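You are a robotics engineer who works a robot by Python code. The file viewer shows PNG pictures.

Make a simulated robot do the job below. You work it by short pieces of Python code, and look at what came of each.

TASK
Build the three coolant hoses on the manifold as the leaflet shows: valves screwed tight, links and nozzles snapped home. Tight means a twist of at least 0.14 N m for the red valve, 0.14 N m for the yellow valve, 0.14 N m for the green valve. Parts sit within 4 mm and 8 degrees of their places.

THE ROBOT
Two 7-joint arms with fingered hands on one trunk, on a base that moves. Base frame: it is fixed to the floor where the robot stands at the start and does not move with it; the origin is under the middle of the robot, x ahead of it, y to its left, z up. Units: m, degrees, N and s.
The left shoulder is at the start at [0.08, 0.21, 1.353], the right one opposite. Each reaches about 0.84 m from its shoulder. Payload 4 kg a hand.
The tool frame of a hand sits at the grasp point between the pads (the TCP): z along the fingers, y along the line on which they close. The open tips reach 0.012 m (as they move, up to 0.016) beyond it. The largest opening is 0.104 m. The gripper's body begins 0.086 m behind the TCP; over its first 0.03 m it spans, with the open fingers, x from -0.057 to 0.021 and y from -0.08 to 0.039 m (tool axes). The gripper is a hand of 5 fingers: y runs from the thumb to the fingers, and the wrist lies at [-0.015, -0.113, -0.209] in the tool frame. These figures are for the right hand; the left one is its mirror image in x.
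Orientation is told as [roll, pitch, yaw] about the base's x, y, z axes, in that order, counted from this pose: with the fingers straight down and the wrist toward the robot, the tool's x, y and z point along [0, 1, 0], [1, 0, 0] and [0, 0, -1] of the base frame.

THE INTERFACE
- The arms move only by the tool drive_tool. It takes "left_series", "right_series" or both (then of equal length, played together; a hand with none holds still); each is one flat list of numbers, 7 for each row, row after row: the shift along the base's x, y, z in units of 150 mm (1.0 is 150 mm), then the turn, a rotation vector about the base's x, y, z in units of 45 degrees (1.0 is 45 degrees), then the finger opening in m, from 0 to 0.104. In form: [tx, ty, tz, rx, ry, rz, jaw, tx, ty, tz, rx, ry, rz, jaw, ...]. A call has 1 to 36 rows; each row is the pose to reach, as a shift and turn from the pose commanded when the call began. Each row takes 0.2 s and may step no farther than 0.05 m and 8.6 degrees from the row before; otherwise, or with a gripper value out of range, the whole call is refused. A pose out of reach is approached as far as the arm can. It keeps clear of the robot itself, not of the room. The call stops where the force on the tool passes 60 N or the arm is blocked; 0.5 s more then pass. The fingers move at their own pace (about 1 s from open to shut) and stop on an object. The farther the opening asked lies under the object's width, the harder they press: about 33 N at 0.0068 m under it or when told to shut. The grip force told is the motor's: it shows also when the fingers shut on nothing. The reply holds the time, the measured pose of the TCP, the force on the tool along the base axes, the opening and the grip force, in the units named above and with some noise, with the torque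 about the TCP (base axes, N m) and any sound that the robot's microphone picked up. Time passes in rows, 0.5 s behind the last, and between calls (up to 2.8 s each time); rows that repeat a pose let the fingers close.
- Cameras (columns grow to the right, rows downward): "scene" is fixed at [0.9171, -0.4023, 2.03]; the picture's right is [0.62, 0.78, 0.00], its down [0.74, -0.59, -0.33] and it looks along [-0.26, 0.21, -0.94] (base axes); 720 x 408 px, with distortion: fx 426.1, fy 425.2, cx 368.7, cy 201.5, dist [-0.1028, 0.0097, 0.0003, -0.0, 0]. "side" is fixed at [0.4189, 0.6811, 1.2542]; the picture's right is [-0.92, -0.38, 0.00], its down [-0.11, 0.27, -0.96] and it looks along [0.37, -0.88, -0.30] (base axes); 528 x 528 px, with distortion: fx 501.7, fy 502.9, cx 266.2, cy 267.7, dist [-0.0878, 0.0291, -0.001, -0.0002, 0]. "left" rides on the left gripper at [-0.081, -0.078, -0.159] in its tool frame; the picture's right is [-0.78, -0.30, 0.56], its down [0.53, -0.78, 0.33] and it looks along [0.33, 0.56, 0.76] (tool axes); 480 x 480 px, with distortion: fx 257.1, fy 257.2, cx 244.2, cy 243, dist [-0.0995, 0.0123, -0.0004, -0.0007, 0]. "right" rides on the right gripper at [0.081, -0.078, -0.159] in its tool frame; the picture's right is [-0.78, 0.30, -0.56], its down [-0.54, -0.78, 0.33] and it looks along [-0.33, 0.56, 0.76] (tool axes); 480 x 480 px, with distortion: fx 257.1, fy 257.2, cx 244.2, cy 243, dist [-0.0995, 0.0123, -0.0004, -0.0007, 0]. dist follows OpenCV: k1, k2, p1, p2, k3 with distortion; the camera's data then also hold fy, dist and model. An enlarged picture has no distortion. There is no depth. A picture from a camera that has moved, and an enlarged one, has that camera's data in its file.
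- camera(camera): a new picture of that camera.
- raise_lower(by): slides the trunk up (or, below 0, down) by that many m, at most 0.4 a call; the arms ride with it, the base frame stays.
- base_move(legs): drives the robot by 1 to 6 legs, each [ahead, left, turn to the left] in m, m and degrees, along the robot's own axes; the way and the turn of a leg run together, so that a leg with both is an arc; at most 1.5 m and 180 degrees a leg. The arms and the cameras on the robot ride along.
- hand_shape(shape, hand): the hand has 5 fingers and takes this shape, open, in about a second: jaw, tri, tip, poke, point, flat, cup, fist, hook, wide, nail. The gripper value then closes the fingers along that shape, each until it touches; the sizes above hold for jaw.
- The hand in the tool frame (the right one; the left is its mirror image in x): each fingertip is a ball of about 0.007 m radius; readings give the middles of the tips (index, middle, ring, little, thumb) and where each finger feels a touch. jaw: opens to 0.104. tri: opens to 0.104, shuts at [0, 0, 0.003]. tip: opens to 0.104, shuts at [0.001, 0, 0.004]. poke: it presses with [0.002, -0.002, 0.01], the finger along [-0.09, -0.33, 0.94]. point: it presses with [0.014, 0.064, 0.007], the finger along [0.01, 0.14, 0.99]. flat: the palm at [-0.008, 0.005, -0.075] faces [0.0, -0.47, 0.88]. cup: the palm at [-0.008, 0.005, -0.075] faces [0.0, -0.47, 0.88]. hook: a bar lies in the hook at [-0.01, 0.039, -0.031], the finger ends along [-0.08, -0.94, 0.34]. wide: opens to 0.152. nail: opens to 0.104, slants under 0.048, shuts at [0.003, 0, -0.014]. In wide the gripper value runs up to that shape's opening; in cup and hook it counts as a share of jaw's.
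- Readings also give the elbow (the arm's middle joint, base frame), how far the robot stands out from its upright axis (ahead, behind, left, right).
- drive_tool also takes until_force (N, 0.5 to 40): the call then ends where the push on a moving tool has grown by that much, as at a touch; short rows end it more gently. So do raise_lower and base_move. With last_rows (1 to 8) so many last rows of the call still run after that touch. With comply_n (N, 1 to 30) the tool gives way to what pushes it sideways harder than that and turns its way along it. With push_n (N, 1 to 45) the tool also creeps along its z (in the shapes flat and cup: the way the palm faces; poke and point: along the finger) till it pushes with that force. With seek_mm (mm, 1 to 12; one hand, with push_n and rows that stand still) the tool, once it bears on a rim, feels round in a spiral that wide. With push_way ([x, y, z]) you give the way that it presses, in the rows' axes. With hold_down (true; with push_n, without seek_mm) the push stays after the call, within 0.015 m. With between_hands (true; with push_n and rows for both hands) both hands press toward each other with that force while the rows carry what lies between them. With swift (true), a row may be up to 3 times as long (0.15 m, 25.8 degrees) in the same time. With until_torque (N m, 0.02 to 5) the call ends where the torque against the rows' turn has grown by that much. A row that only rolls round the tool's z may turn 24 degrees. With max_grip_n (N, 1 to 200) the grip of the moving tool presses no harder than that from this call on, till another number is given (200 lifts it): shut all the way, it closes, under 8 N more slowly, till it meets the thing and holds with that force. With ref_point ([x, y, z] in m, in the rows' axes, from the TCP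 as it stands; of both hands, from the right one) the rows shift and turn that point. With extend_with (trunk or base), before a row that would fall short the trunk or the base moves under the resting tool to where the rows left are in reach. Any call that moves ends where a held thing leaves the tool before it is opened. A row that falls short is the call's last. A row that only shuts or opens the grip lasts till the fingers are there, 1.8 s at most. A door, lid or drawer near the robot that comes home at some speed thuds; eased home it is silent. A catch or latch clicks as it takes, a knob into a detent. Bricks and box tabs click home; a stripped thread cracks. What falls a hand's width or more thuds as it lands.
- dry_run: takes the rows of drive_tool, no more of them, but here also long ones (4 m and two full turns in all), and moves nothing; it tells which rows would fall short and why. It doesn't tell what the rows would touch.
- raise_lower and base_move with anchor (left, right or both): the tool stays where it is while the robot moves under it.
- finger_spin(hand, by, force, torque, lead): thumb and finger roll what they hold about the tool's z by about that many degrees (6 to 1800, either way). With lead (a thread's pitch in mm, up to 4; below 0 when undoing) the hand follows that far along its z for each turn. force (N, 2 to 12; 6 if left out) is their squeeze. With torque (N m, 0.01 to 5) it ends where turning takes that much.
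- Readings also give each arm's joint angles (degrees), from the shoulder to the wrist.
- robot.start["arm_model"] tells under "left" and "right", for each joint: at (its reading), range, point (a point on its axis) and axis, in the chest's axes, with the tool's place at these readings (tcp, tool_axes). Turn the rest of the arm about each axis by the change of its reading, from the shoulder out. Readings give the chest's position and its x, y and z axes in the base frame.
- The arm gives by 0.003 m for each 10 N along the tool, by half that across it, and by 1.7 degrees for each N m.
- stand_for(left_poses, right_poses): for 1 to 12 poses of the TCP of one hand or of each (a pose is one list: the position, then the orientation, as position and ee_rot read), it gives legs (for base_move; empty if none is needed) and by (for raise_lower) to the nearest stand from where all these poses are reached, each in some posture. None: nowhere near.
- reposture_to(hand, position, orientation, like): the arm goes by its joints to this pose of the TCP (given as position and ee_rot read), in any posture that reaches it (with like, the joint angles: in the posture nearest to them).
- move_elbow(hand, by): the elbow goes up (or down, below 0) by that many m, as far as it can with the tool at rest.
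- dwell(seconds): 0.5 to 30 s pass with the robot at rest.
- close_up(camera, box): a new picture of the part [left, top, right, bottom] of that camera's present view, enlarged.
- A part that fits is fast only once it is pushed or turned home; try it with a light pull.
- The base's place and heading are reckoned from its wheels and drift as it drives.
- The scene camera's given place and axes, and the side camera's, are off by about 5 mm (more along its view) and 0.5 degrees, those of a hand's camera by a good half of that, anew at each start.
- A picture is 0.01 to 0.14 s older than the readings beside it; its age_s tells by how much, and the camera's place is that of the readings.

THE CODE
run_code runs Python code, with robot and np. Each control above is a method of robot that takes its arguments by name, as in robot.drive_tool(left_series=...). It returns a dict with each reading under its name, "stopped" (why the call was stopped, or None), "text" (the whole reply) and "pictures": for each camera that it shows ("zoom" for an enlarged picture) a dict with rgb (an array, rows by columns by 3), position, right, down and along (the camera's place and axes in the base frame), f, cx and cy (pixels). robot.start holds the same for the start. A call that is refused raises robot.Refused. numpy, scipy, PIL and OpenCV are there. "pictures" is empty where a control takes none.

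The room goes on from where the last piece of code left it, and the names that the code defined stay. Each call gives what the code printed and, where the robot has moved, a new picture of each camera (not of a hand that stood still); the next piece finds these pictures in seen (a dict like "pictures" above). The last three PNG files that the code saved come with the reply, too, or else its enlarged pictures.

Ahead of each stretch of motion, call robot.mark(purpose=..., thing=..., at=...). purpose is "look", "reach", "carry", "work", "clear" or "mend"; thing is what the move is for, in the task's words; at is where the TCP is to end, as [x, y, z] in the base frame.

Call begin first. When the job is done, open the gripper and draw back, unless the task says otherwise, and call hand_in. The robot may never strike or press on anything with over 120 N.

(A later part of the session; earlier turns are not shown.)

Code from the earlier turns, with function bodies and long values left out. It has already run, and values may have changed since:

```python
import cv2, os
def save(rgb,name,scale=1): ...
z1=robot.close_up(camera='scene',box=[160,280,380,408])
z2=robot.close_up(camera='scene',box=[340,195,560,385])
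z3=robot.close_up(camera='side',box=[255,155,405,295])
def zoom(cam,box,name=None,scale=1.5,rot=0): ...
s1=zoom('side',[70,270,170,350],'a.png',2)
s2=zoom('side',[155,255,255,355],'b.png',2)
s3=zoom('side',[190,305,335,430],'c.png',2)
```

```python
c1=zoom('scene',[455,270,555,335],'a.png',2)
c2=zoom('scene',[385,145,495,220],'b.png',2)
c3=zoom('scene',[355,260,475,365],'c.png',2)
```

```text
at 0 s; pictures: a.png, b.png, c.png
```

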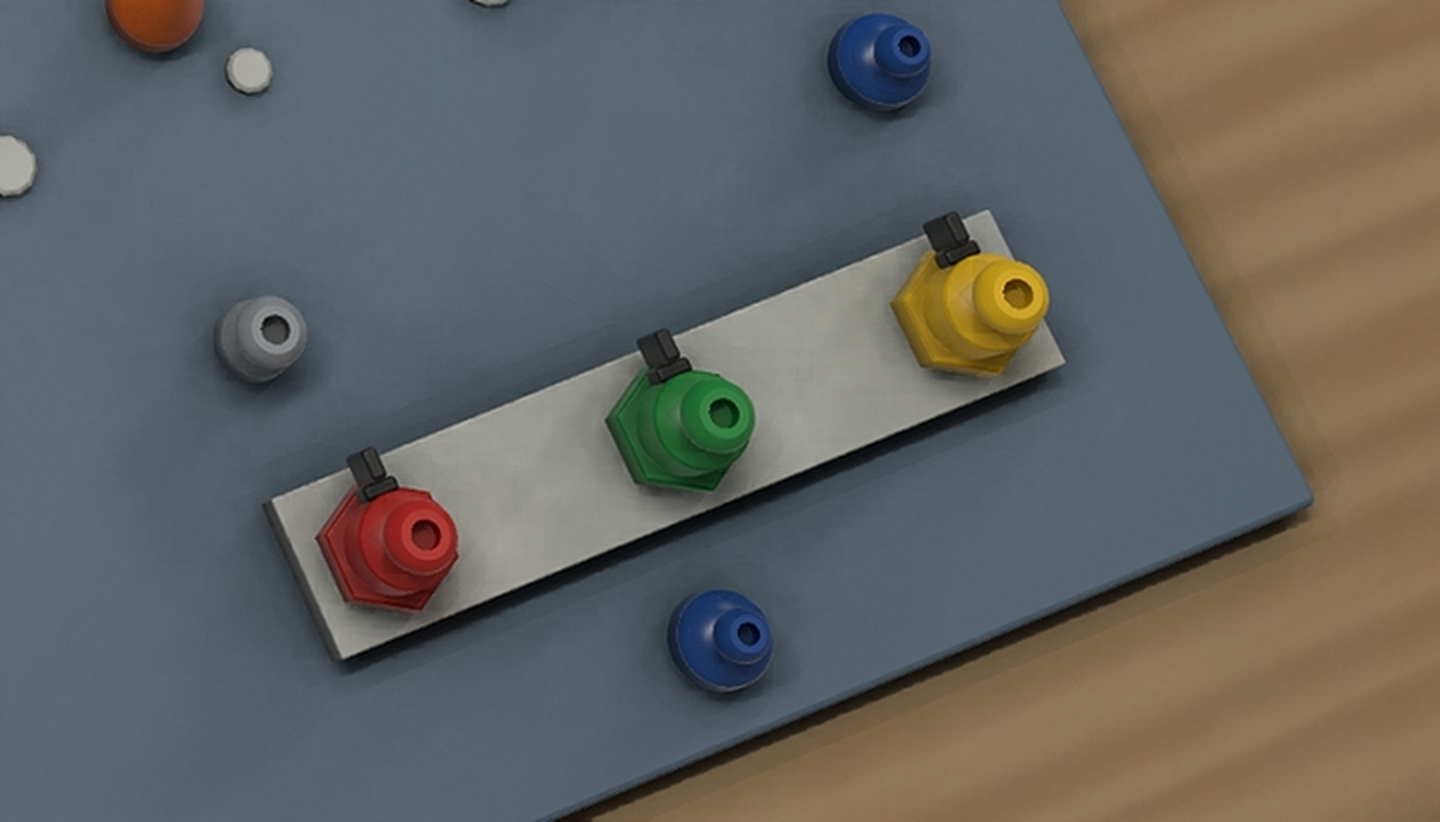

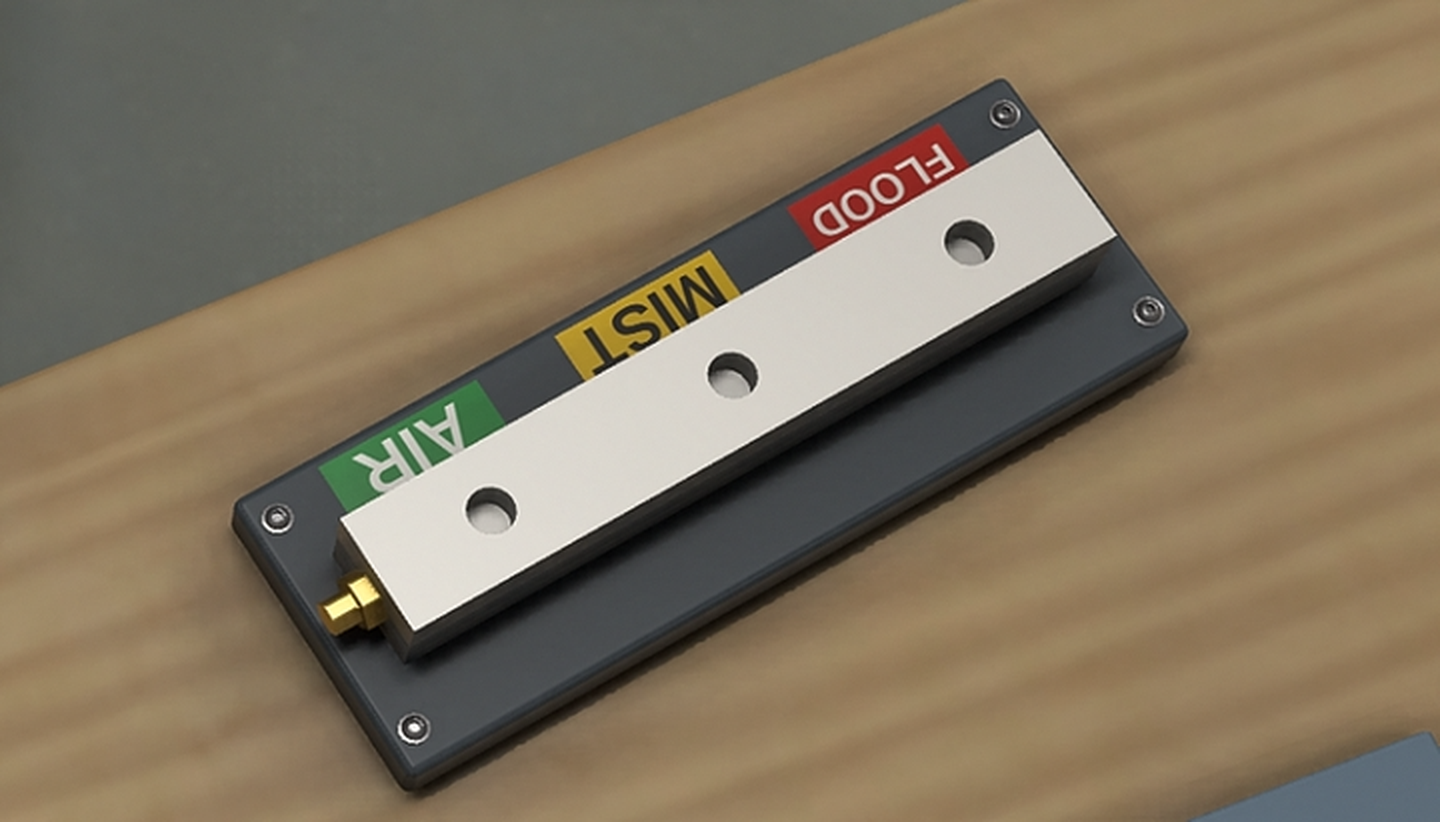

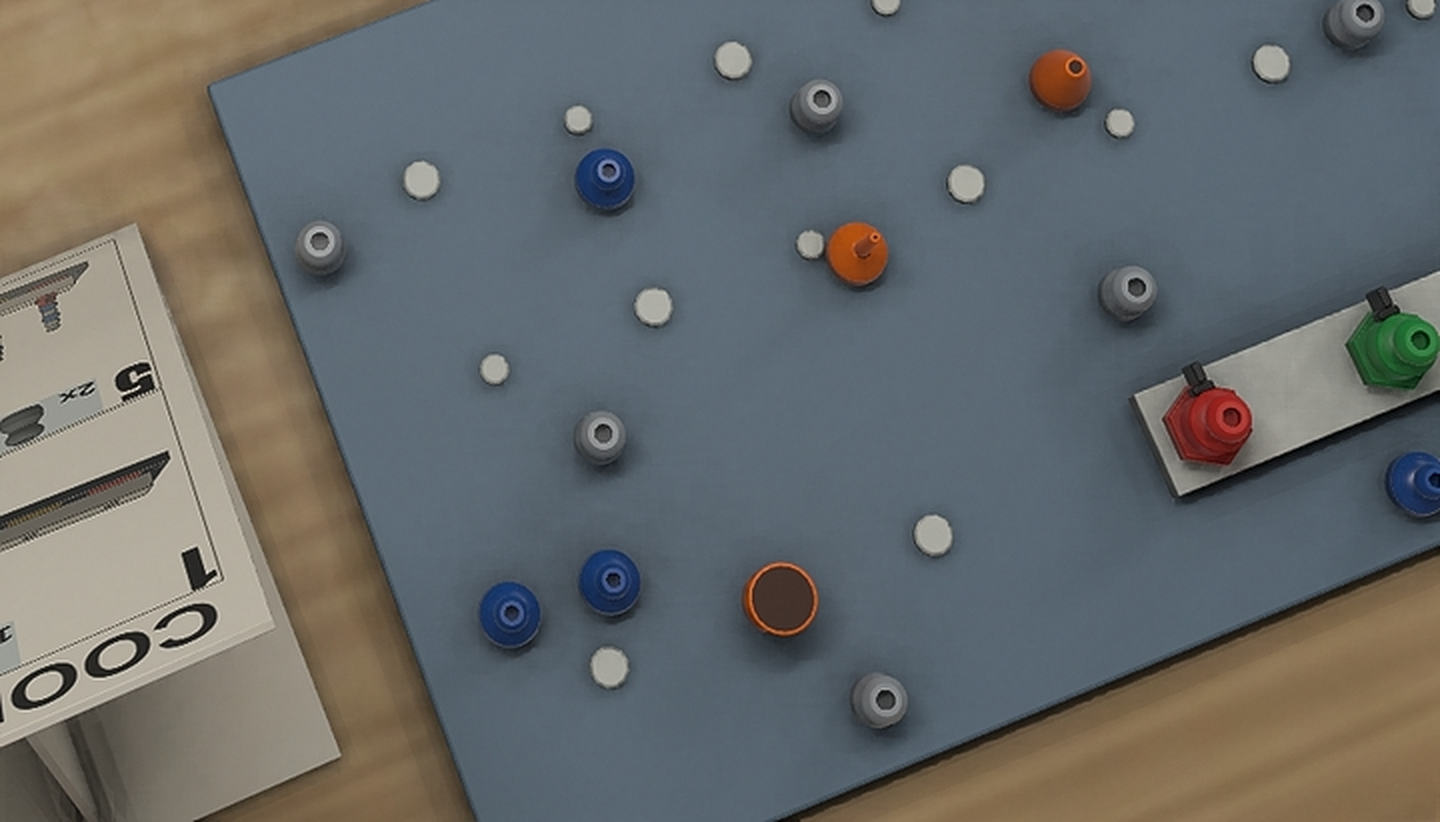

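```python
from scipy.spatial.transform import Rotation as Rot
from scipy.optimize import least_squares
def ray(p,u,v):
    d=np.array(p['along'])+np.array(p['right'])*(u-p['cx'])/p['f']+np.array(p['down'])*(v-p['cy'])/p.get('fy',p['f'])
    return np.array(p['position']),d/np.linalg.norm(d)
def tri(rays):
    A=np.zeros((3,3));b=np.zeros(3)
    for o,d in rays:
        M=np.eye(3)-np.outer(d,d);A+=M;b+=M@o
    X=np.linalg.solve(A,b)
    return X,[np.linalg.norm(np.cross(X-o,d)) for o,d in rays]
def onz(p,u,v,z):
    o,d=ray(p,u,v);return o+d*(z-o[2])/d[2]
def h(p,u,v,s=2): return ray(p,(u+.5)/s-.5,(v+.5)/s-.5)
pairs={
'hR':[h(s3,387,553),h(c2,969,242)],'hY':[h(s3,583,404),h(c2,733,375)],'hG':[h(s3,749,276),h(c2,491,510)],
'vY':[h(s1,197,409),h(c1,1018,293)],'vG':[h(s1,530,311),h(c1,724,413)],'vR':[h(s1,827,222),h(c1,426,535)],
'b1':[h(s1,320,627),h(c1,909,46)],'b2':[h(s1,449,360),h(c1,749,634)],'g1':[h(s1,1013,380),h(c1,275,329)],
'g2':[h(s2,337,177),h(c3,885,699)],'nF':[h(s2,529,169),h(c3,782,598)],'b3':[h(s2,769,167),h(c3,614,580)],'b4':[h(s2,885,133),h(c3,512,613)],
'g3':[h(s2,868,222),h(c3,603,433)],'nN':[h(s2,586,264),h(c3,874,238)],'nC':[h(s2,333,508),h(c3,1075,66)],'g4':[h(s2,751,446),h(c3,821,99)],'b5':[h(s2,1038,346),h(c3,608,171)],
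'peg':[h(s2,448,560),h(c3,966,184)]}
P0={}
for k,r in pairs.items():
    X,e=tri(r);P0[k]=X;print(k,X.round(4),np.round(e,4))
for c in ['left','right']: print({k:v for k,v in robot.start['pictures'][c].items() if k!='rgb'})
l1=zoom('left',[280,0,480,200],'a.png',2)
r1=zoom('right',[100,40,300,240],'b.png',2)
r2=zoom('right',[15,75,175,215],'c.png',2)
```

```text
hR [0.6916 0.1221 0.9107] [0.0044 0.0044]
hY [0.6808 0.0484 0.9101] [0.0042 0.0042]
hG [ 0.67   -0.0256  0.9098] [0.0038 0.0038]
vY [1.0679 0.0073 0.9242] [0.0057 0.0057]
vG [ 1.0464 -0.0589  0.9238] [0.0057 0.0057]
vR [ 1.0253 -0.1251  0.9235] [0.0053 0.0053]
b1 [1.0183 0.0363 0.9011] [0.0057 0.0057]
b2 [ 1.0854 -0.0803  0.9011] [0.0056 0.0056]
g1 [ 0.9758 -0.1144  0.9004] [0.0051 0.0051]
g2 [ 1.0217 -0.2706  0.9003] [0.0048 0.0048]
nF [ 0.9763 -0.2767  0.9058] [0.0048 0.0048]
b3 [ 0.9373 -0.3158  0.8993] [0.0046 0.0046]
b4 [ 0.9242 -0.3489  0.8993] [0.0044 0.0044]
g3 [ 0.8989 -0.2879  0.8996] [0.0043 0.0043]
nN [ 0.9074 -0.178   0.9234] [0.0047 0.0047]
nC [ 0.9068 -0.0806  0.9073] [0.0049 0.0049]
g4 [ 0.8598 -0.1554  0.8998] [0.0045 0.0045]
b5 [ 0.8325 -0.2294  0.8993] [0.0042 0.0042]
peg [ 0.9133 -0.1307  0.8775] [0.0048 0.0048]
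{'position': array([0.4224, 0.1677, 1.2997]), 'right': array([-0.2967, -0.7766, -0.5557]), 'down': array([-0.778 ,  0.5341, -0.3308]), 'along': array([ 0.5537,  0.3342, -0.7628]), 'f': 257.1, 'cx': 244.2, 'cy': 243.0, 'fy': 257.2, 'dist': array([-0.0995,  0.0123, -0.0004, -0.0007,  0.    ]), 'model': 'radial', 'age_s': 0.076}
{'position': array([ 0.3717, -0.115 ,  1.3099]), 'right': array([ 0.2953, -0.7763,  0.5569]), 'down': array([-0.7772, -0.5343, -0.3325]), 'along': array([ 0.5556, -0.3346, -0.7612]), 'f': 257.1, 'cx': 244.2, 'cy': 243.0, 'fy': 257.2, 'dist': array([-0.0995,  0.0123, -0.0004, -0.0007,  0.    ]), 'model': 'radial', 'age_s': 0.077}
at 0 s; pictures: a.png, b.png, c.png
```

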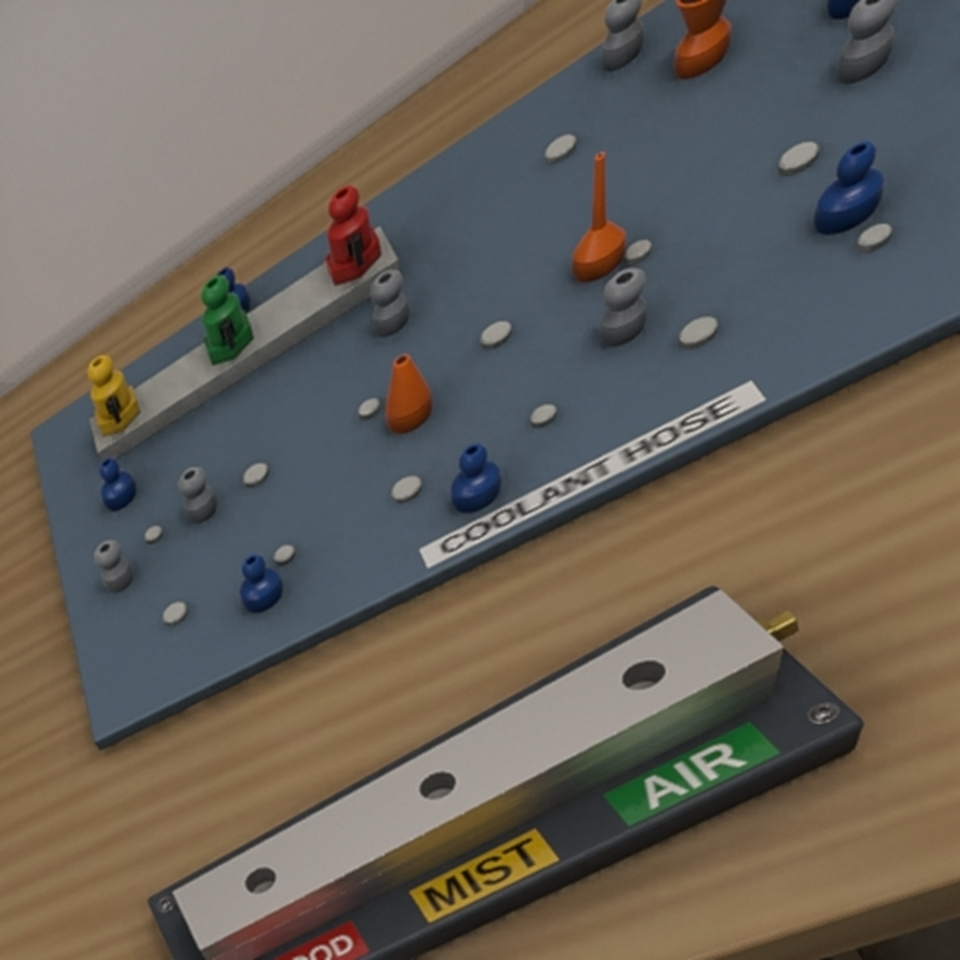

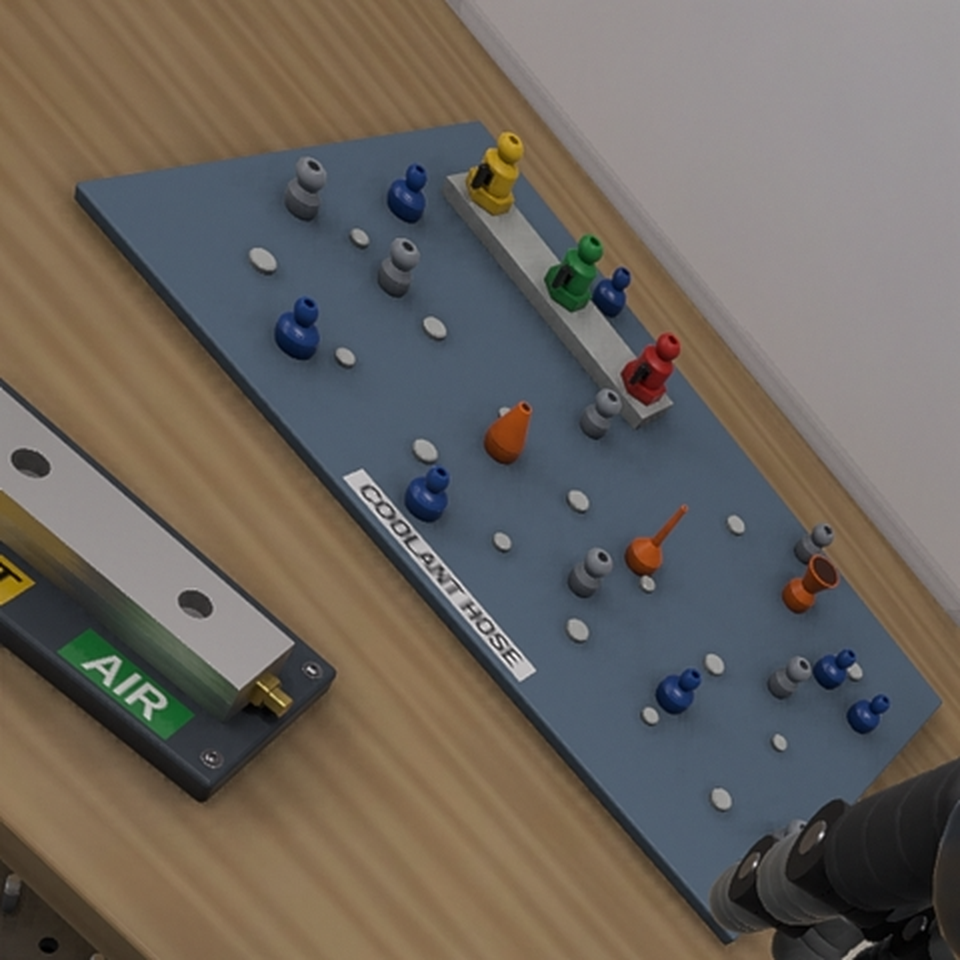

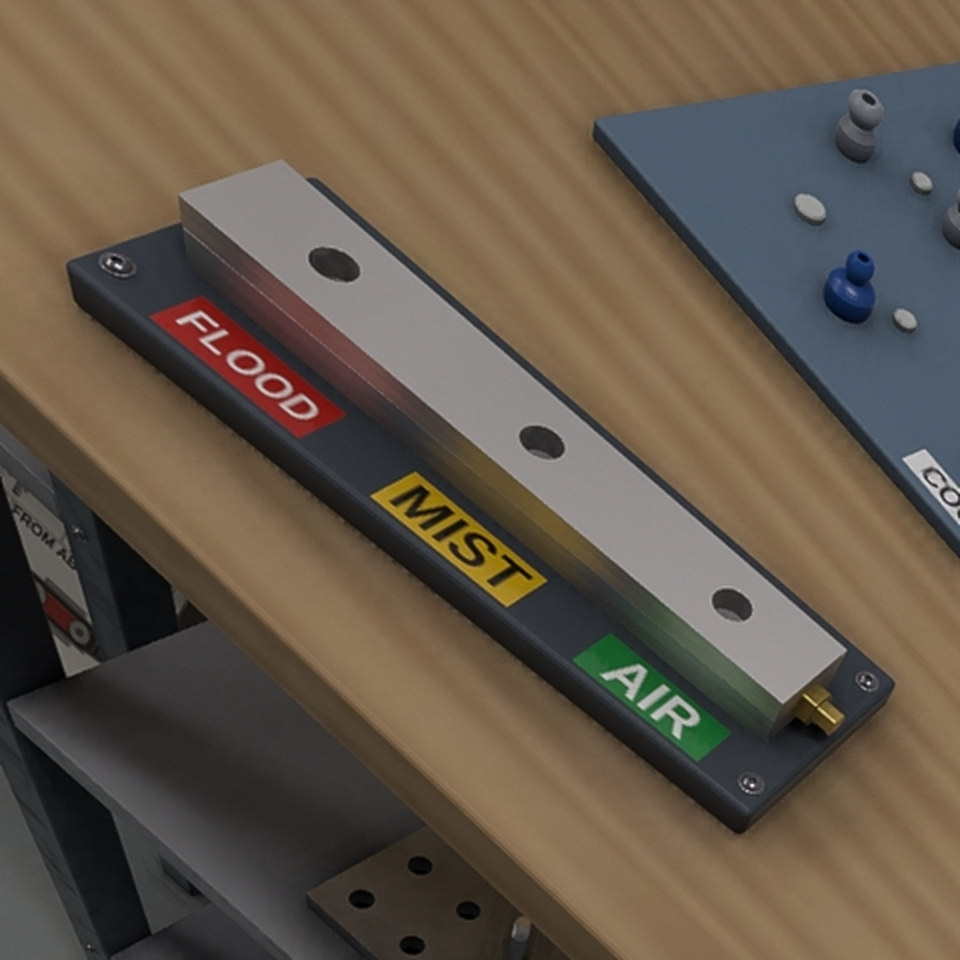

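```python
OBS=[]  # (camkey, name, pic-without-rgb, u, v, sigma_px)
def meta(p): return {k:v for k,v in p.items() if k!='rgb'}
def add(cam,p,d,s=2,sig=0.7):
    for k,(u,v) in d.items(): OBS.append((cam,k,meta(p),(u+.5)/s-.5,(v+.5)/s-.5,sig))
add('side',s3,dict(hR=(387,553),hY=(583,404),hG=(749,276)))
add('side',s1,dict(vY=(197,409),vG=(530,311),vR=(827,222),b1=(320,627),b2=(449,360),g1=(1013,380),g5=(693,632),g6=(485,758)))
add('side',s2,dict(g2=(337,177),nF=(529,169),b3=(769,167),b4=(885,133),g3=(868,222),nN=(586,264),nC=(333,508),g4=(751,446),b5=(1038,346),b6=(659,631),b7=(193,801),g1=(119,432)))
add('side',z3['pictures']['zoom'],dict(g7=(172,675)),1.5)
add('scene',c2,dict(hR=(969,242),hY=(733,375),hG=(491,510)))
add('scene',c1,dict(vY=(1018,293),vG=(724,413),vR=(426,535),b1=(909,46),b2=(749,634),g1=(275,329)))
add('scene',c3,dict(g2=(885,699),nF=(782,598),b3=(614,580),b4=(512,613),g3=(603,433),nN=(874,238),nC=(1075,66),g4=(821,99),b5=(608,171),g7=(320,241),g5=(1364,12)))
add('scene',z2['pictures']['zoom'],dict(b6=(520,157),b7=(627,124),g6=(734,168)),1.5,1.0)
add('left',l1,dict(hR=(260,880),hY=(437,785),hG=(643,674),vY=(99,359),vG=(215,281),vR=(344,191),b1=(108,463),g1=(386,275),nC=(402,358),nN=(600,155),g4=(624,275),b5=(860,147),b6=(473,449),b7=(254,560),g5=(191,474),g6=(106,547)),2,1.0)
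add('right',r1,dict(vY=(512,139),vG=(593,241),vR=(672,340),b1=(418,170),b2=(624,273),g1=(611,397),nC=(526,408),nN=(684,508),g4=(603,556),b5=(693,675),g3=(802,664),b3=(850,655),b4=(883,701),g2=(826,531),nF=(822,571),b6=(439,474),b7=(308,304),g5=(407,247),g6=(313,166)),2,1.0)
add('right',r2,dict(hR=(334,264),hY=(542,442),hG=(732,604)))
CAMS=['scene','side','left','right']
def camRt(p,c):
    # c: 6-vector correction in the camera's own axes
    R=np.array([p['right'],p['down'],p['along']],float).T
    U,_,Vt=np.linalg.svd(R);R=U@Vt
    return R@Rot.from_rotvec(c[3:]).as_matrix(), np.array(p['position'])+R@c[:3]
def projc(p,c,X):
    R,t=camRt(p,c);q=(np.asarray(X)-t)@R
    x=q[...,0]/q[...,2];y=q[...,1]/q[...,2]
    if 'dist' in p:
        k1,k2,p1,p2,k3=p['dist'];r2=x*x+y*y;g=1+k1*r2+k2*r2*r2+k3*r2**3
        x,y=x*g+2*p1*x*y+p2*(r2+2*x*x),y*g+p1*(r2+2*y*y)+2*p2*x*y
    return np.stack([p['cx']+p['f']*x,p['cy']+p.get('fy',p['f'])*y],-1)
def BA(OBS,verbose=True,extra=None):
    names=sorted({o[1] for o in OBS})
    X0={n:tri([ray(o[2],o[3],o[4]) for o in OBS if o[1]==n])[0] for n in names}
    x0=np.concatenate([np.zeros(24)]+[X0[n] for n in names])
    def unpack(x): return {c:x[6*i:6*i+6] for i,c in enumerate(CAMS)},{n:x[24+3*i:27+3*i] for i,n in enumerate(names)}
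    def res(x):
        C,X=unpack(x);r=[]
        for cam,n,p,u,v,s in OBS: r+=list((projc(p,C[cam],X[n])-[u,v])/s)
        for c in CAMS:
            k=1 if c in('scene','side') else .55
            r+=list(C[c][:3]/(np.array([.003,.003,.005])*k))+list(C[c][3:]/(np.radians(.35)*k))
        for g in 'bgvhp':
            zs=np.array([X[n][2] for n in names if n[0]==g])
            if len(zs): r+=list((zs-zs.mean())/.0002)
        if extra: r+=extra(C,X)
        return np.array(r)
    s=least_squares(res,x0,loss='soft_l1',x_scale=.001)
    C,X=unpack(s.x)
    if verbose:
        for c in CAMS: print(c,(C[c][:3]*1000).round(1),np.degrees(C[c][3:]).round(2))
        for n in names: print(n,X[n].round(4),[ (o[0][:2],np.round(projc(o[2],C[o[0]],X[n])-[o[3],o[4]],1).tolist()) for o in OBS if o[1]==n])
    return C,X
CC,PX=BA(OBS)
print(np.linalg.norm(PX['hR']-PX['hG']),np.linalg.norm(PX['vR']-PX['vY']))
```

```text
scene [0.8 2.  6.2] [-0.13 -0.2  -0.22]
side [-3.8 -2.  -2.2] [-0.08 -0.2  -0.29]
left [-0.  -0.  -3.4] [ 0.04 -0.06  0.03]
right [-0.5  0.8  0.3] [-0.01  0.    0.06]
b1 [1.0212 0.0361 0.8983] [('si', [-0.2, -0.1]), ('sc', [-0.2, -0.2]), ('le', [-0.1, -0.8]), ('ri', [0.4, -0.2])]
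b2 [ 1.0886 -0.08    0.8983] [('si', [-0.2, 0.1]), ('sc', [-0.3, 0.0]), ('ri', [0.1, -0.4])]
b3 [ 0.9417 -0.3168  0.8983] [('si', [-0.1, -0.1]), ('sc', [-0.2, 0.0]), ('ri', [-0.6, -0.3])]
b4 [ 0.9289 -0.3499  0.8983] [('si', [0.1, 0.1]), ('sc', [-0.0, 0.1]), ('ri', [-0.0, -0.5])]
b5 [ 0.837  -0.2317  0.8983] [('si', [0.1, 0.1]), ('sc', [0.1, 0.1]), ('le', [-0.0, 0.2]), ('ri', [0.3, -0.1])]
b6 [ 0.8367 -0.0693  0.8983] [('si', [0.1, 0.1]), ('sc', [0.0, -0.1]), ('le', [-0.0, 0.0]), ('ri', [0.8, -0.7])]
b7 [0.8724 0.0237 0.8983] [('si', [0.0, 0.1]), ('sc', [-0.3, -0.4]), ('le', [-0.7, -0.5]), ('ri', [0.5, -0.1])]
g1 [ 0.9795 -0.1153  0.8984] [('si', [0.1, -0.4]), ('si', [-0.1, 0.2]), ('sc', [0.1, 0.0]), ('le', [0.1, 0.6]), ('ri', [-0.0, 0.0])]
g2 [ 1.0259 -0.2709  0.8985] [('si', [0.2, 0.3]), ('sc', [0.1, 0.2]), ('ri', [-0.1, -0.4])]
g3 [ 0.9035 -0.2893  0.8985] [('si', [0.2, 0.3]), ('sc', [0.2, 0.3]), ('ri', [-0.2, 0.4])]
g4 [ 0.864  -0.1574  0.8985] [('si', [-0.1, -0.2]), ('sc', [0.3, 0.1]), ('le', [0.8, 0.5]), ('ri', [-0.7, 0.6])]
g5 [0.9597 0.0125 0.8985] [('si', [0.3, 0.1]), ('sc', [0.6, 0.1]), ('le', [-0.2, -0.4]), ('ri', [0.1, -0.2])]
g6 [0.959  0.0687 0.8985] [('si', [0.0, 0.0]), ('sc', [-0.2, 0.1]), ('le', [-0.1, -0.1]), ('ri', [-0.0, -0.2])]
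g7 [ 0.7935 -0.3245  0.8984] [('si', [-0.2, -0.9]), ('sc', [-0.1, -0.3])]
hG [ 0.6741 -0.0302  0.9082] [('si', [-0.2, -0.0]), ('sc', [-0.0, 0.1]), ('le', [-0.0, 0.2]), ('ri', [-0.2, 0.3])]
hR [0.6951 0.1178 0.9082] [('si', [0.1, 0.0]), ('sc', [0.2, -0.1]), ('le', [0.2, -0.2]), ('ri', [0.1, 0.1])]
hY [0.6846 0.0438 0.9082] [('si', [-0.3, -0.2]), ('sc', [-0.2, -0.1]), ('le', [0.1, -0.1]), ('ri', [-0.2, 0.0])]
nC [ 0.9107 -0.0823  0.9054] [('si', [0.2, -0.0]), ('sc', [0.2, 0.3]), ('le', [0.2, 0.2]), ('ri', [-0.7, -0.4])]
nF [ 0.9805 -0.2772  0.9044] [('si', [0.1, 0.0]), ('sc', [0.2, -0.0]), ('ri', [0.4, 0.1])]
nN [ 0.9114 -0.1793  0.9221] [('si', [-0.1, 0.2]), ('sc', [0.3, -0.1]), ('le', [0.7, -0.8]), ('ri', [-0.2, 0.1])]
vG [ 1.0496 -0.059   0.9213] [('si', [-0.4, -0.2]), ('sc', [-0.4, -0.1]), ('le', [-0.6, 0.0]), ('ri', [0.3, 0.5])]
vR [ 1.0289 -0.1254  0.9214] [('si', [0.0, -0.1]), ('sc', [-0.1, 0.0]), ('le', [-0.4, 0.2]), ('ri', [-0.2, 0.2])]
vY [1.0707 0.0076 0.9214] [('si', [-0.0, -0.0]), ('sc', [-0.0, -0.0]), ('le', [-0.3, 0.8]), ('ri', [0.5, 0.5])]
0.14954471123792812 0.13941870431889636
at 0 s; pictures: none, as the robot has not moved
```

```python
def extra(C,X):
    return [(np.linalg.norm(X['hR']-X['hG'])-.150)/.0001,(np.linalg.norm(X['vR']-X['vY'])-.140)/.0001]
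CC,PX=BA(OBS,False,extra)
for c in CAMS: print(c,(CC[c][:3]*1000).round(1),np.degrees(CC[c][3:]).round(2))
for n in PX: print(n,PX[n].round(4))
FULL={c:meta(robot.start['pictures'][c]) for c in ['scene','side']}
def zoomat(cam,X,half=22,full=None):
    p=full or FULL[cam]
    u,v=projc(p,CC[cam],X)
    W,H={'scene':(720,408),'side':(528,528)}.get(cam,(480,480))
    hw=half*W/H
    box=[max(0,u-hw),max(0,v-half),min(W,u+hw),min(H,v+half)]
    return robot.close_up(camera=cam,box=[float(b) for b in box])['pictures']['zoom']
def rectify(cam,p,X,w=.02,zlo=-.05,zhi=.008,res=12000,grid=True):
    R,t=camRt(p,CC[cam]);d=np.array(X)-t;d[2]=0;d/=np.linalg.norm(d);e=np.array([d[1],-d[0],0])
    a=np.arange(-w,w,1/res);b=np.arange(zhi,zlo,-1/res)
    G=np.array(X)+a[None,:,None]*e+b[:,None,None]*np.array([0,0,1.])
    uv=projc(p,CC[cam],G).astype('float32')
    im=cv2.remap(np.asarray(p['rgb']).astype('uint8'),uv[...,0],uv[...,1],cv2.INTER_CUBIC)
    im=np.ascontiguousarray(im)
    if grid:
        for k in range(int(zlo*1000),int(zhi*1000)+1):
            y=int(round((zhi-k/1000)*res))
            if k%5==0:
                cv2.line(im,(0,y),(im.shape[1],y),(255,255,255),1) if k%10==0 else cv2.line(im,(0,y),(40,y),(255,255,255),1)
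                cv2.putText(im,str(k),(2,y-2),0,.45,(255,255,0),1)
        for k in range(-int(w*1000),int(w*1000)+1,5):
            x=int(round((k/1000+w)*res));cv2.line(im,(x,0),(x,im.shape[0] if k==0 else 25),(255,255,255),1)
    return im
ims=[]
for n in ['vR','b7','g6','nF','nN','nC']:
    z=zoomat('side',PX[n]-[0,0,.02],24);ims.append(rectify('side',z,PX[n],zlo=-.06))
save(np.hstack(ims[:3]),'a.png');save(np.hstack(ims[3:]),'b.png')
```

```text
scene [0.7 2.6 3.3] [-0.17 -0.2  -0.22]
side [-4.8 -1.4 -4.1] [-0.09 -0.2  -0.29]
left [-0.2  0.1 -3.2] [ 0.04 -0.07  0.02]
right [-0.3  1.1  0.6] [-0.01  0.02  0.06]
b1 [1.0233 0.0361 0.8968]
b2 [ 1.091  -0.0804  0.8969]
b3 [ 0.9436 -0.318   0.8969]
b4 [ 0.9306 -0.3512  0.8969]
b5 [ 0.8385 -0.2325  0.8969]
b6 [ 0.8382 -0.0697  0.8969]
b7 [0.874  0.0237 0.8969]
g1 [ 0.9814 -0.1158  0.897 ]
g2 [ 1.028  -0.2719  0.8971]
g3 [ 0.9052 -0.2904  0.8971]
g4 [ 0.8656 -0.158   0.897 ]
g5 [0.9617 0.0125 0.897 ]
g6 [0.961  0.0688 0.897 ]
g7 [ 0.7948 -0.3258  0.8969]
hG [ 0.675  -0.0305  0.9068]
hR [0.6961 0.118  0.9068]
hY [0.6856 0.0438 0.9068]
nC [ 0.9124 -0.0827  0.904 ]
nF [ 0.9825 -0.2783  0.903 ]
nN [ 0.9132 -0.18    0.9207]
vG [ 1.0519 -0.0592  0.92  ]
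vR [ 1.031  -0.1259  0.92  ]
vY [1.073  0.0076 0.92  ]
at 0 s; pictures: a.png, b.png
```

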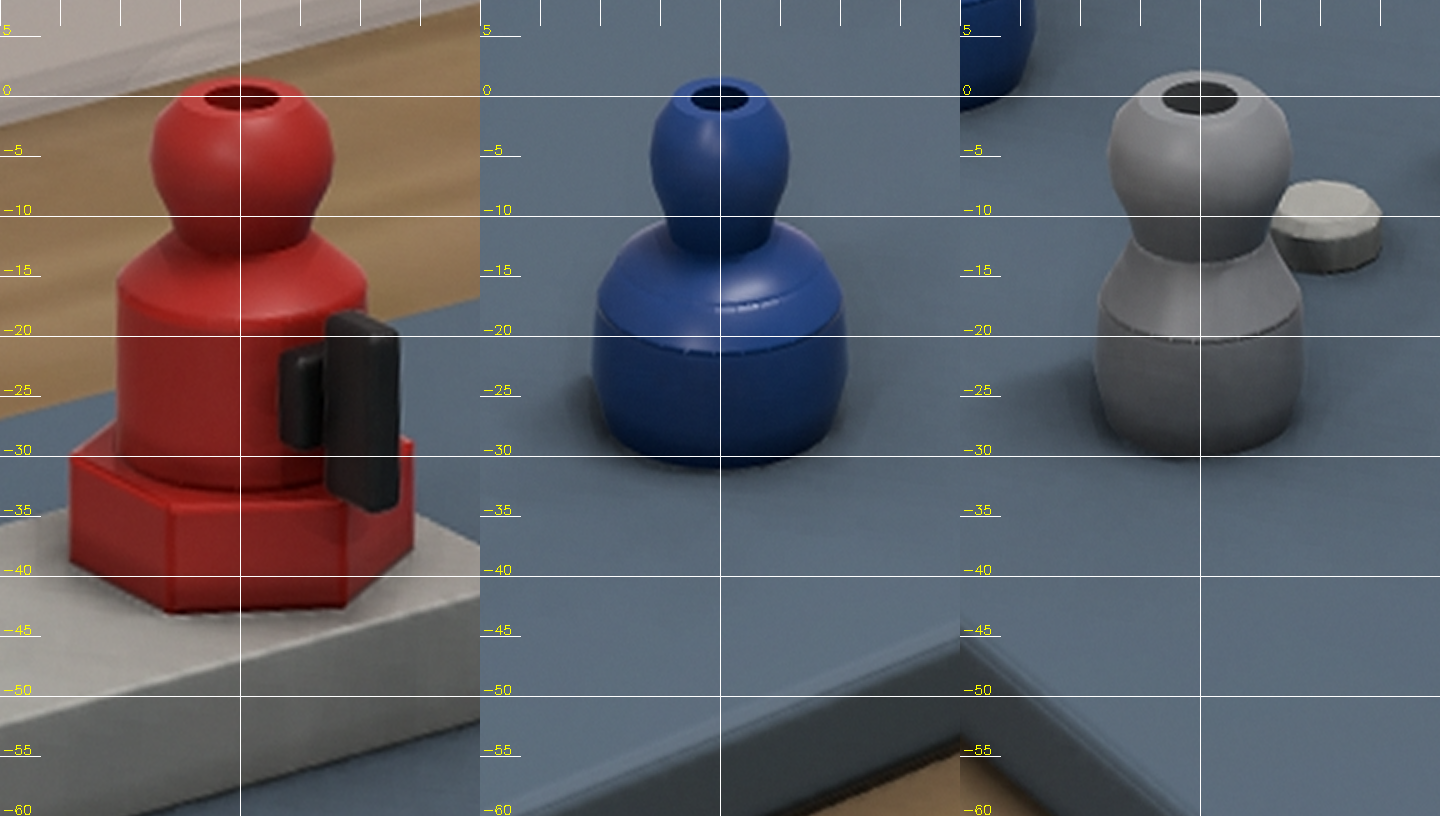

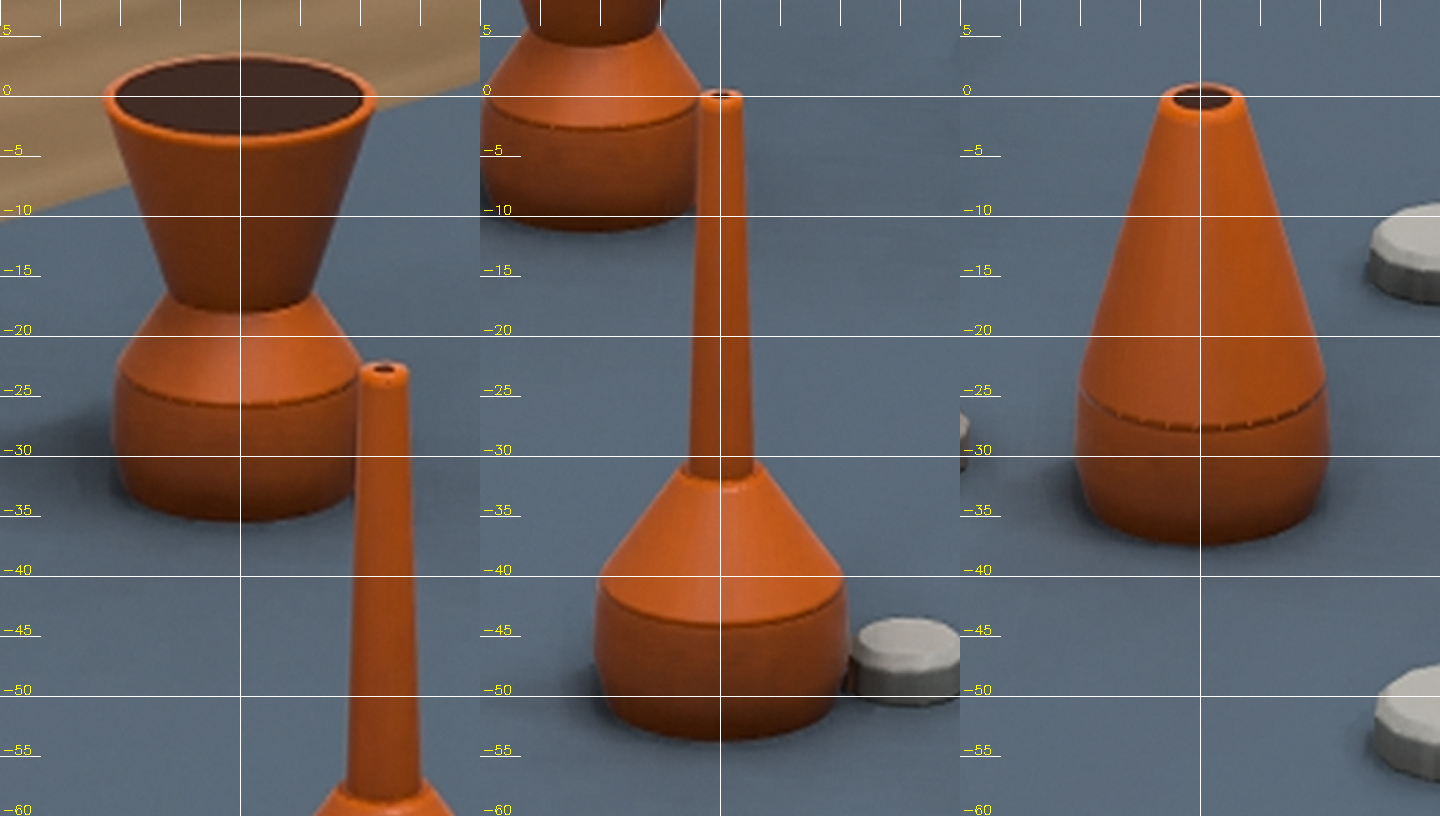

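```python
def undist(p,u,v):
    if 'dist' not in p: return (u-p['cx'])/p['f'],(v-p['cy'])/p.get('fy',p['f'])
    K=np.array([[p['f'],0,p['cx']],[0,p.get('fy',p['f']),p['cy']],[0,0,1]])
    return cv2.undistortPoints(np.array([[[u,v]]],float),K,np.array(p['dist'],float))[0,0]
def rayc(cam,p,u,v):
    R,t=camRt(p,CC[cam]);x,y=undist(p,u,v);d=R@np.array([x,y,1.]);return t,d/np.linalg.norm(d)
def onzc(cam,p,u,v,z):
    o,d=rayc(cam,p,u,v);return o+d*(z-o[2])/d[2]
for uv in [(113,285),(500,131),(521,153),(720,78),(365,360),(338,290),(168,405)]: print(uv,onzc('scene',FULL['scene'],*uv,.862).round(3))
for uv in [(262,148),(275,105),(335,92),(371,122),(367,166),(335,191),(290,185)]: print('base',uv,onzc('scene',FULL['scene'],*uv,.12).round(3))
# leaflet top corners
print(tri([rayc('scene',z1['pictures']['zoom'],719-130/1.5,410-340/1.5),rayc('side',z3['pictures']['zoom'],48/1.5,108/1.5)]))
print(tri([rayc('scene',z1['pictures']['zoom'],719-211/1.5,410-572/1.5),rayc('side',z3['pictures']['zoom'],310/1.5,724/1.5)]))
print(tri([rayc('scene',z1['pictures']['zoom'],719-886/1.5,410-294/1.5),rayc('side',z3['pictures']['zoom'],722/1.5,530/1.5)]))
R0=np.array([[0,1,0],[1,0,0],[0,0,-1.]]).T
def Rof(rpy): return Rot.from_euler('xyz',rpy,degrees=True).as_matrix()@R0
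AM=robot.start['arm_model']
def fk(q,hand='right'):
    m=AM[hand];R=np.eye(3);t=np.zeros(3);pts=[]
    for i in range(7):
        a=np.array(m['axis'][i]);a/=np.linalg.norm(a);p=np.array(m['point'][i])
        pts.append(R@p+t)
        Ri=Rot.from_rotvec(a*np.radians(q[i]-m['at'][i])).as_matrix()
        t=t+R@(p-Ri@p);R=R@Ri
    return R@np.array(m['tcp'])+t,R@np.array(m['tool_axes']).T,pts
def ik(P,Rw,stand,hand='right',q0=None):
    bx,by,hd,cz=stand;Rb=Rot.from_euler('z',hd,degrees=True).as_matrix()
    Pc=Rb.T@(np.array(P)-[bx,by,cz]);Rc=Rb.T@Rw
    rg=np.array(AM[hand]['range']);q0=np.array(AM[hand]['at']) if q0 is None else q0
    def f(q):
        p,R,_=fk(q,hand);return np.r_[(p-Pc)*1000,Rot.from_matrix(R@Rc.T).as_rotvec()*300,(q-q0)*.003]
    s=least_squares(f,np.clip(q0,rg[:,0]+3,rg[:,1]-3),bounds=(rg[:,0]+2,rg[:,1]-2))
    return s.x,np.linalg.norm(s.fun[:6]),fk(s.x,hand)[2][3]+[0,0,cz]
tg={'vY':PX['vY'],'b2':PX['b2'],'b4':PX['b4'],'g2':PX['g2'],'g7':PX['g7'],'hR':PX['hR']+[0,0,.03],'hG':PX['hG']+[0,0,.03],'hYtop':PX['hY']+[0,0,.2],'hRtop':PX['hR']+[0,0,.16]}
for stand in [(.24,.05,-15,1.35),(.24,.05,-15,1.28),(.22,.05,0,1.3),(.26,.12,-17,1.3)]:
    print(stand)
    for n,P in tg.items():
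        q,e,el=ik(P,Rof([0,0,0]),stand);print('  ',n,q.round(0),round(e,1),el.round(2))
```

```text
(113, 285) [ 0.345 -0.872  0.862]
(500, 131) [0.669 0.314 0.862]
(521, 153) [0.764 0.312 0.862]
(720, 78) [1.009 1.117 0.862]
(365, 360) [ 0.934 -0.43   0.862]
(338, 290) [ 0.746 -0.375  0.862]
(168, 405) [ 0.713 -0.906  0.862]
base (262, 148) [-0.161 -0.233  0.12 ]
base (275, 105) [-0.329 -0.042  0.12 ]
base (335, 92) [-0.196  0.25   0.12 ]
base (371, 122) [0.064 0.285 0.12 ]
base (367, 166) [0.244 0.117 0.12 ]
base (335, 191) [ 0.251 -0.084  0.12 ]
base (290, 185) [ 0.091 -0.236  0.12 ]
(array([ 0.89055134, -0.41327751,  1.12547331]), [np.float64(0.000281314534262359), np.float64(0.0002813145342624564)])
(array([ 0.74606841, -0.37298708,  0.86522023]), [np.float64(2.928902273517967e-05), np.float64(2.9289022735311335e-05)])
(array([ 0.63079668, -0.7746186 ,  0.86665044]), [np.float64(0.00040418745182015277), np.float64(0.00040418745182006137)])
(0.24, 0.05, -15, 1.35)
   vY [-30.  70.  74.   4. -87. -25.  21.] 138.6 [ 0.31 -0.05  1.24]
   b2 [-23.  68.  77.   4. -82. -22.   9.] 148.6 [ 0.32 -0.08  1.23]
   b4 [  2.  65.  50.   4. -26. -32. -35.] 35.7 [ 0.34 -0.21  1.21]
   g2 [ -8.  67.  74.   4. -59. -25. -21.] 98.6 [ 0.35 -0.15  1.23]
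   g7 [ 14.  35. -14.  54.  21. -54. -22.] 0.0 [ 0.23 -0.25  1.09]
   hR [-34.  33. -35.  69. -11. -74.  54.] 0.0 [ 0.21 -0.13  1.09]
   hG [ -9.  14. -35.  92. -10. -72.  31.] 0.0 [ 0.13 -0.21  1.06]
   hYtop [ -26.   41.  -31.   96.   -3. -102.   38.] 0.0 [ 0.25 -0.14  1.11]
   hRtop [-35.  43. -32.  81.  -6. -94.  48.] 0.0 [ 0.24 -0.11  1.12]
(0.24, 0.05, -15, 1.28)
   vY [-30.  75.  72.   4. -83. -31.  19.] 119.9 [ 0.32 -0.05  1.2 ]
   b2 [-23.  73.  75.   4. -79. -27.   8.] 127.9 [ 0.33 -0.08  1.19]
   b4 [  3.  71.  24.   4.  -5. -40. -30.] 14.5 [ 0.36 -0.22  1.17]
   g2 [ -7.  73.  69.   4. -57. -32. -18.] 77.7 [ 0.36 -0.15  1.19]
   g7 [ 14.  37. -14.  65.  19. -66. -18.] 0.0 [ 0.24 -0.26  1.03]
   hR [-34.  38. -34.  77.  -8. -85.  50.] 0.0 [ 0.22 -0.12  1.03]
   hG [-10.  20. -34. 100.  -7. -85.  29.] 0.0 [ 0.17 -0.21  0.99]
   hYtop [ -28.   51.  -27.   96.   -0. -113.   36.] 0.0 [ 0.28 -0.11  1.08]
   hRtop [ -37.   52.  -29.   83.   -3. -103.   45.] 0.0 [ 0.26 -0.08  1.08]
(0.22, 0.05, 0, 1.3)
   vY [-15.  73.  69.   4. -79. -31.  19.] 90.8 [ 0.35 -0.12  1.21]
   b2 [ -7.  71.  72.   4. -75. -28.   7.] 100.1 [ 0.35 -0.15  1.2 ]
   b4 [ 22.  65.  -4.  12.  22. -43. -31.] 0.0 [ 0.32 -0.31  1.15]
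   g2 [  9.  71.  61.   4. -47. -32. -21.] 54.1 [ 0.36 -0.24  1.19]
   g7 [ 30.  30.  -8.  70.  19. -66. -24.] 0.0 [ 0.19 -0.28  1.03]
   hR [-20.  29. -33.  84. -13. -86.  50.] 0.0 [ 0.21 -0.18  1.03]
   hG [  2.  10. -28. 106. -12. -82.  25.] 0.0 [ 0.11 -0.22  1.  ]
   hYtop [   4.   55.  -52.  105.   17. -113.   55.] 0.0 [ 0.31 -0.24  1.12]
   hRtop [ -23.   44.  -28.   92.   -8. -106.   44.] 0.0 [ 0.26 -0.14  1.07]
(0.26, 0.12, -17, 1.3)
   vY [-27.  73.  72.   4. -78. -30.  11.] 103.1 [ 0.32 -0.06  1.21]
   b2 [-20.  72.  75.   4. -73. -27.  -1.] 118.9 [ 0.34 -0.1   1.2 ]
   b4 [  7.  70.  46.   4. -20. -39. -41.] 32.2 [ 0.35 -0.23  1.19]
   g2 [ -4.  71.  72.   4. -53. -31. -28.] 85.6 [ 0.36 -0.17  1.2 ]
   g7 [ 18.  40. -10.  56.  24. -63. -30.] 0.0 [ 0.24 -0.27  1.06]
   hR [-24.  27. -36.  88.  -9. -83.  43.] 0.0 [ 0.19 -0.17  1.03]
   hG [ -1.  11. -31. 105.  -4. -79.  16.] 0.0 [ 0.12 -0.22  1.  ]
   hYtop [ -19.   43.  -27.  106.    2. -112.   30.] 0.0 [ 0.26 -0.16  1.07]
   hRtop [ -28.   42.  -31.   96.   -3. -104.   39.] 0.0 [ 0.25 -0.13  1.07]
at 0 s; pictures: none, as the robot has not moved
```

```python
nT=np.array([.9646,-.2635]);tT=np.array([.2635,.9646])
za=zoom('right',[0,130,330,460],'a.png',2)
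zb=zoom('left',[220,150,480,410],'b.png',2)
zc=zoom('side',[300,300,528,528],'c.png',2)
def evalstand(stand,tg,yaws):
    out={}
    for n,P in tg.items():
        best=None
        for yw in yaws[n]:
            q,e,el=ik(P,Rof([0,0,yw]),stand)
            rg=np.array(AM['right']['range']);m=np.minimum(q-rg[:,0],rg[:,1]-q)
            sc=min(m.min(),25)-e
            if best is None or sc>best[0]: best=(sc,yw,q,e,el)
        out[n]=best
    return out
tg={'vY':PX['vY'],'b2':PX['b2']-[0,0,.015],'b4':PX['b4'],'g2':PX['g2']-[0,0,.015],'g7':PX['g7'],'g6':PX['g6'],'hR':PX['hR']+[0,0,.03],'hG':PX['hG']+[0,0,.03],'hYtop':PX['hY']+[0,0,.2],'hGtop':PX['hG']+[0,0,.16]}
yaws={n:([0,20,40] if n[0]=='h' else [-15,0,15]) for n in tg}
for dn,dt,hd,cz in [(.25,.22,20,1.25),(.25,.25,30,1.27),(.25,.2,40,1.3),(.25,.2,40,1.24),(.27,.25,20,1.25)]:
    b=dn*nT+dt*tT;stand=(b[0],b[1],hd,cz);print(np.round(stand,3))
    for n,(sc,yw,q,e,el) in evalstand(stand,tg,yaws).items(): print('  ',n,yw,q.round(0),round(e,1),el.round(2))
```

```text
[ 0.299  0.146 20.     1.25 ]
   vY 0 [ 23.  53. -11.  48.   5. -64.   6.] 0.0 [ 0.29 -0.3   1.05]
   b2 -15 [ 28.  56. -12.  36.  -0. -55.  17.] 0.0 [ 0.28 -0.33  1.07]
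   b4 -15 [ 59.  45.   2.  57.  15. -69. -27.] 0.0 [ 0.18 -0.38  1.02]
   g2 -15 [ 48.  53.  -4.  41.  11. -57. -12.] 0.0 [ 0.23 -0.38  1.05]
   g7 -15 [ 61.  25.  12.  89.  17. -84. -36.] 0.0 [ 0.13 -0.3   0.97]
   g6 0 [ 18.  32. -14.  79.  -2. -74.  16.] 0.0 [ 0.21 -0.26  0.98]
   hR 0 [  3.  -5. -25. 130. -25. -96.  32.] 0.0 [ 0.04 -0.22  0.95]
   hG 20 [ 33. -16.  10. 138.  26. -93. -33.] 0.0 [-0.   -0.15  0.97]
   hYtop 40 [  68.   56.  -43.  138.   74. -113.   22.] 0.0 [ 0.15 -0.44  1.07]
   hGtop 20 [  93.   43.  -52.  144.   63. -113.   16.] 0.0 [ 0.05 -0.4   1.02]
[ 0.307  0.175 30.     1.27 ]
   vY -15 [ 35.  44.  -8.  59.  -5. -68.  18.] 0.0 [ 0.23 -0.32  1.04]
   b2 -15 [ 44.  48.  -7.  45.   1. -56.   7.] 0.0 [ 0.23 -0.36  1.06]
   b4 -15 [ 75.  47.   6.  50.  17. -67. -38.] 0.0 [ 0.13 -0.41  1.05]
   g2 -15 [ 64.  52.  -0.  39.  13. -56. -23.] 0.0 [ 0.18 -0.41  1.07]
   g7 -15 [ 77.  28.  18.  81.  19. -83. -48.] 0.0 [ 0.11 -0.33  1.  ]
   g6 0 [ 31.  22.  -6.  88.  -1. -73.   5.] 0.0 [ 0.16 -0.26  0.98]
   hR 40 [ 24. -20.   4. 136.  23. -86. -33.] 0.0 [-0.03 -0.16  0.99]
   hG 20 [ 49. -19.  26. 135.  41. -95. -50.] 0.0 [ 0.01 -0.12  0.99]
   hYtop 40 [ 102.   48.  -43.  142.   84. -113.    7.] 0.0 [ 0.02 -0.41  1.06]
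   hGtop 40 [-41. -49. 113. 136.  89. -99. -22.] 0.0 [-0.1  -0.34  1.07]
[ 0.294  0.127 40.     1.3  ]
   vY -15 [ 42.  40.  -5.  59.  -8. -64.  19.] 0.0 [ 0.21 -0.33  1.06]
   b2 -15 [ 51.  45.  -5.  45.  -2. -53.   9.] 0.0 [ 0.2  -0.36  1.07]
   b4 -15 [ 82.  42.   9.  53.  16. -64. -39.] 0.0 [ 0.1  -0.39  1.06]
   g2 -15 [ 72.  47.   2.  41.  12. -53. -23.] 0.0 [ 0.14 -0.41  1.08]
   g7 -15 [ 82.  23.  24.  82.  19. -80. -51.] 0.0 [ 0.1  -0.31  1.02]
   g6 0 [ 35.  19.  -2.  86.  -4. -68.   7.] 0.0 [ 0.14 -0.25  1.01]
   hR 40 [ 23. -26.   6. 133.  20. -74. -28.] 0.0 [-0.06 -0.15  1.04]
   hG 40 [ 52. -19.  31. 127.  47. -99. -68.] 0.0 [ 0.02 -0.11  1.02]
   hYtop 40 [ -65.  -38.  128.  145.   73. -113.    1.] 6.7 [-0.01 -0.36  1.06]
   hGtop 40 [ -24.  -37.  104.  139.   78. -103.  -28.] 0.0 [-0.09 -0.26  1.06]
[ 0.294  0.127 40.     1.24 ]
   vY -15 [ 42.  44.  -5.  65.  -7. -74.  18.] 0.0 [ 0.22 -0.34  1.01]
   b2 -15 [ 51.  47.  -3.  53.  -2. -63.   7.] 0.0 [ 0.2  -0.37  1.02]
   b4 -15 [ 82.  45.  10.  60.  14. -74. -36.] 0.0 [ 0.11 -0.41  1.01]
   g2 -15 [ 71.  49.   3.  50.  10. -63. -21.] 0.0 [ 0.15 -0.41  1.03]
   g7 -15 [ 83.  28.  22.  88.  17. -89. -47.] 0.0 [ 0.1  -0.33  0.97]
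   g6 0 [ 36.  23.  -2.  93.  -3. -79.   6.] 0.0 [ 0.16 -0.27  0.96]
   hR 40 [ 27. -16.   4. 141.  19. -92. -25.] 0.0 [-0.01 -0.16  0.96]
   hG 20 [  55.  -19.   29.  141.   41. -100.  -44.] 0.0 [ 0.02 -0.11  0.96]
   hYtop 40 [ 105.   59.  -36.  143.   93. -113.   21.] 0.0 [ 0.   -0.45  1.07]
   hGtop 40 [-35. -57. 121. 139.  97. -98. -12.] 0.0 [-0.13 -0.34  1.07]
[ 0.326  0.17  20.     1.25 ]
   vY -15 [ 23.  47. -12.  58.  -5. -71.  23.] 0.0 [ 0.27 -0.3   1.03]
   b2 -15 [ 31.  50. -10.  47.  -0. -59.  13.] 0.0 [ 0.26 -0.33  1.04]
   b4 -15 [ 62.  44.   4.  59.  16. -71. -32.] 0.0 [ 0.17 -0.38  1.02]
   g2 -15 [ 51.  50.  -3.  46.  12. -60. -16.] 0.0 [ 0.21 -0.38  1.04]
   g7 -15 [ 65.  25.  14.  89.  19. -86. -41.] 0.0 [ 0.13 -0.31  0.97]
   g6 0 [ 21.  26. -12.  87.  -2. -76.  12.] 0.0 [ 0.18 -0.25  0.97]
   hR 0 [  2. -14. -22. 136. -27. -92.  29.] 0.0 [-0.01 -0.21  0.96]
   hG 20 [ 39. -19.  16. 140.  34. -95. -42.] 0.0 [-0.01 -0.13  0.97]
   hYtop 40 [  78.   56.  -41.  142.   83. -113.   21.] 0.0 [ 0.11 -0.45  1.07]
   hGtop 40 [-60. -56. 116. 139.  90. -95.  -9.] 0.0 [-0.06 -0.41  1.07]
at 0 s; pictures: a.png, b.png, c.png
```

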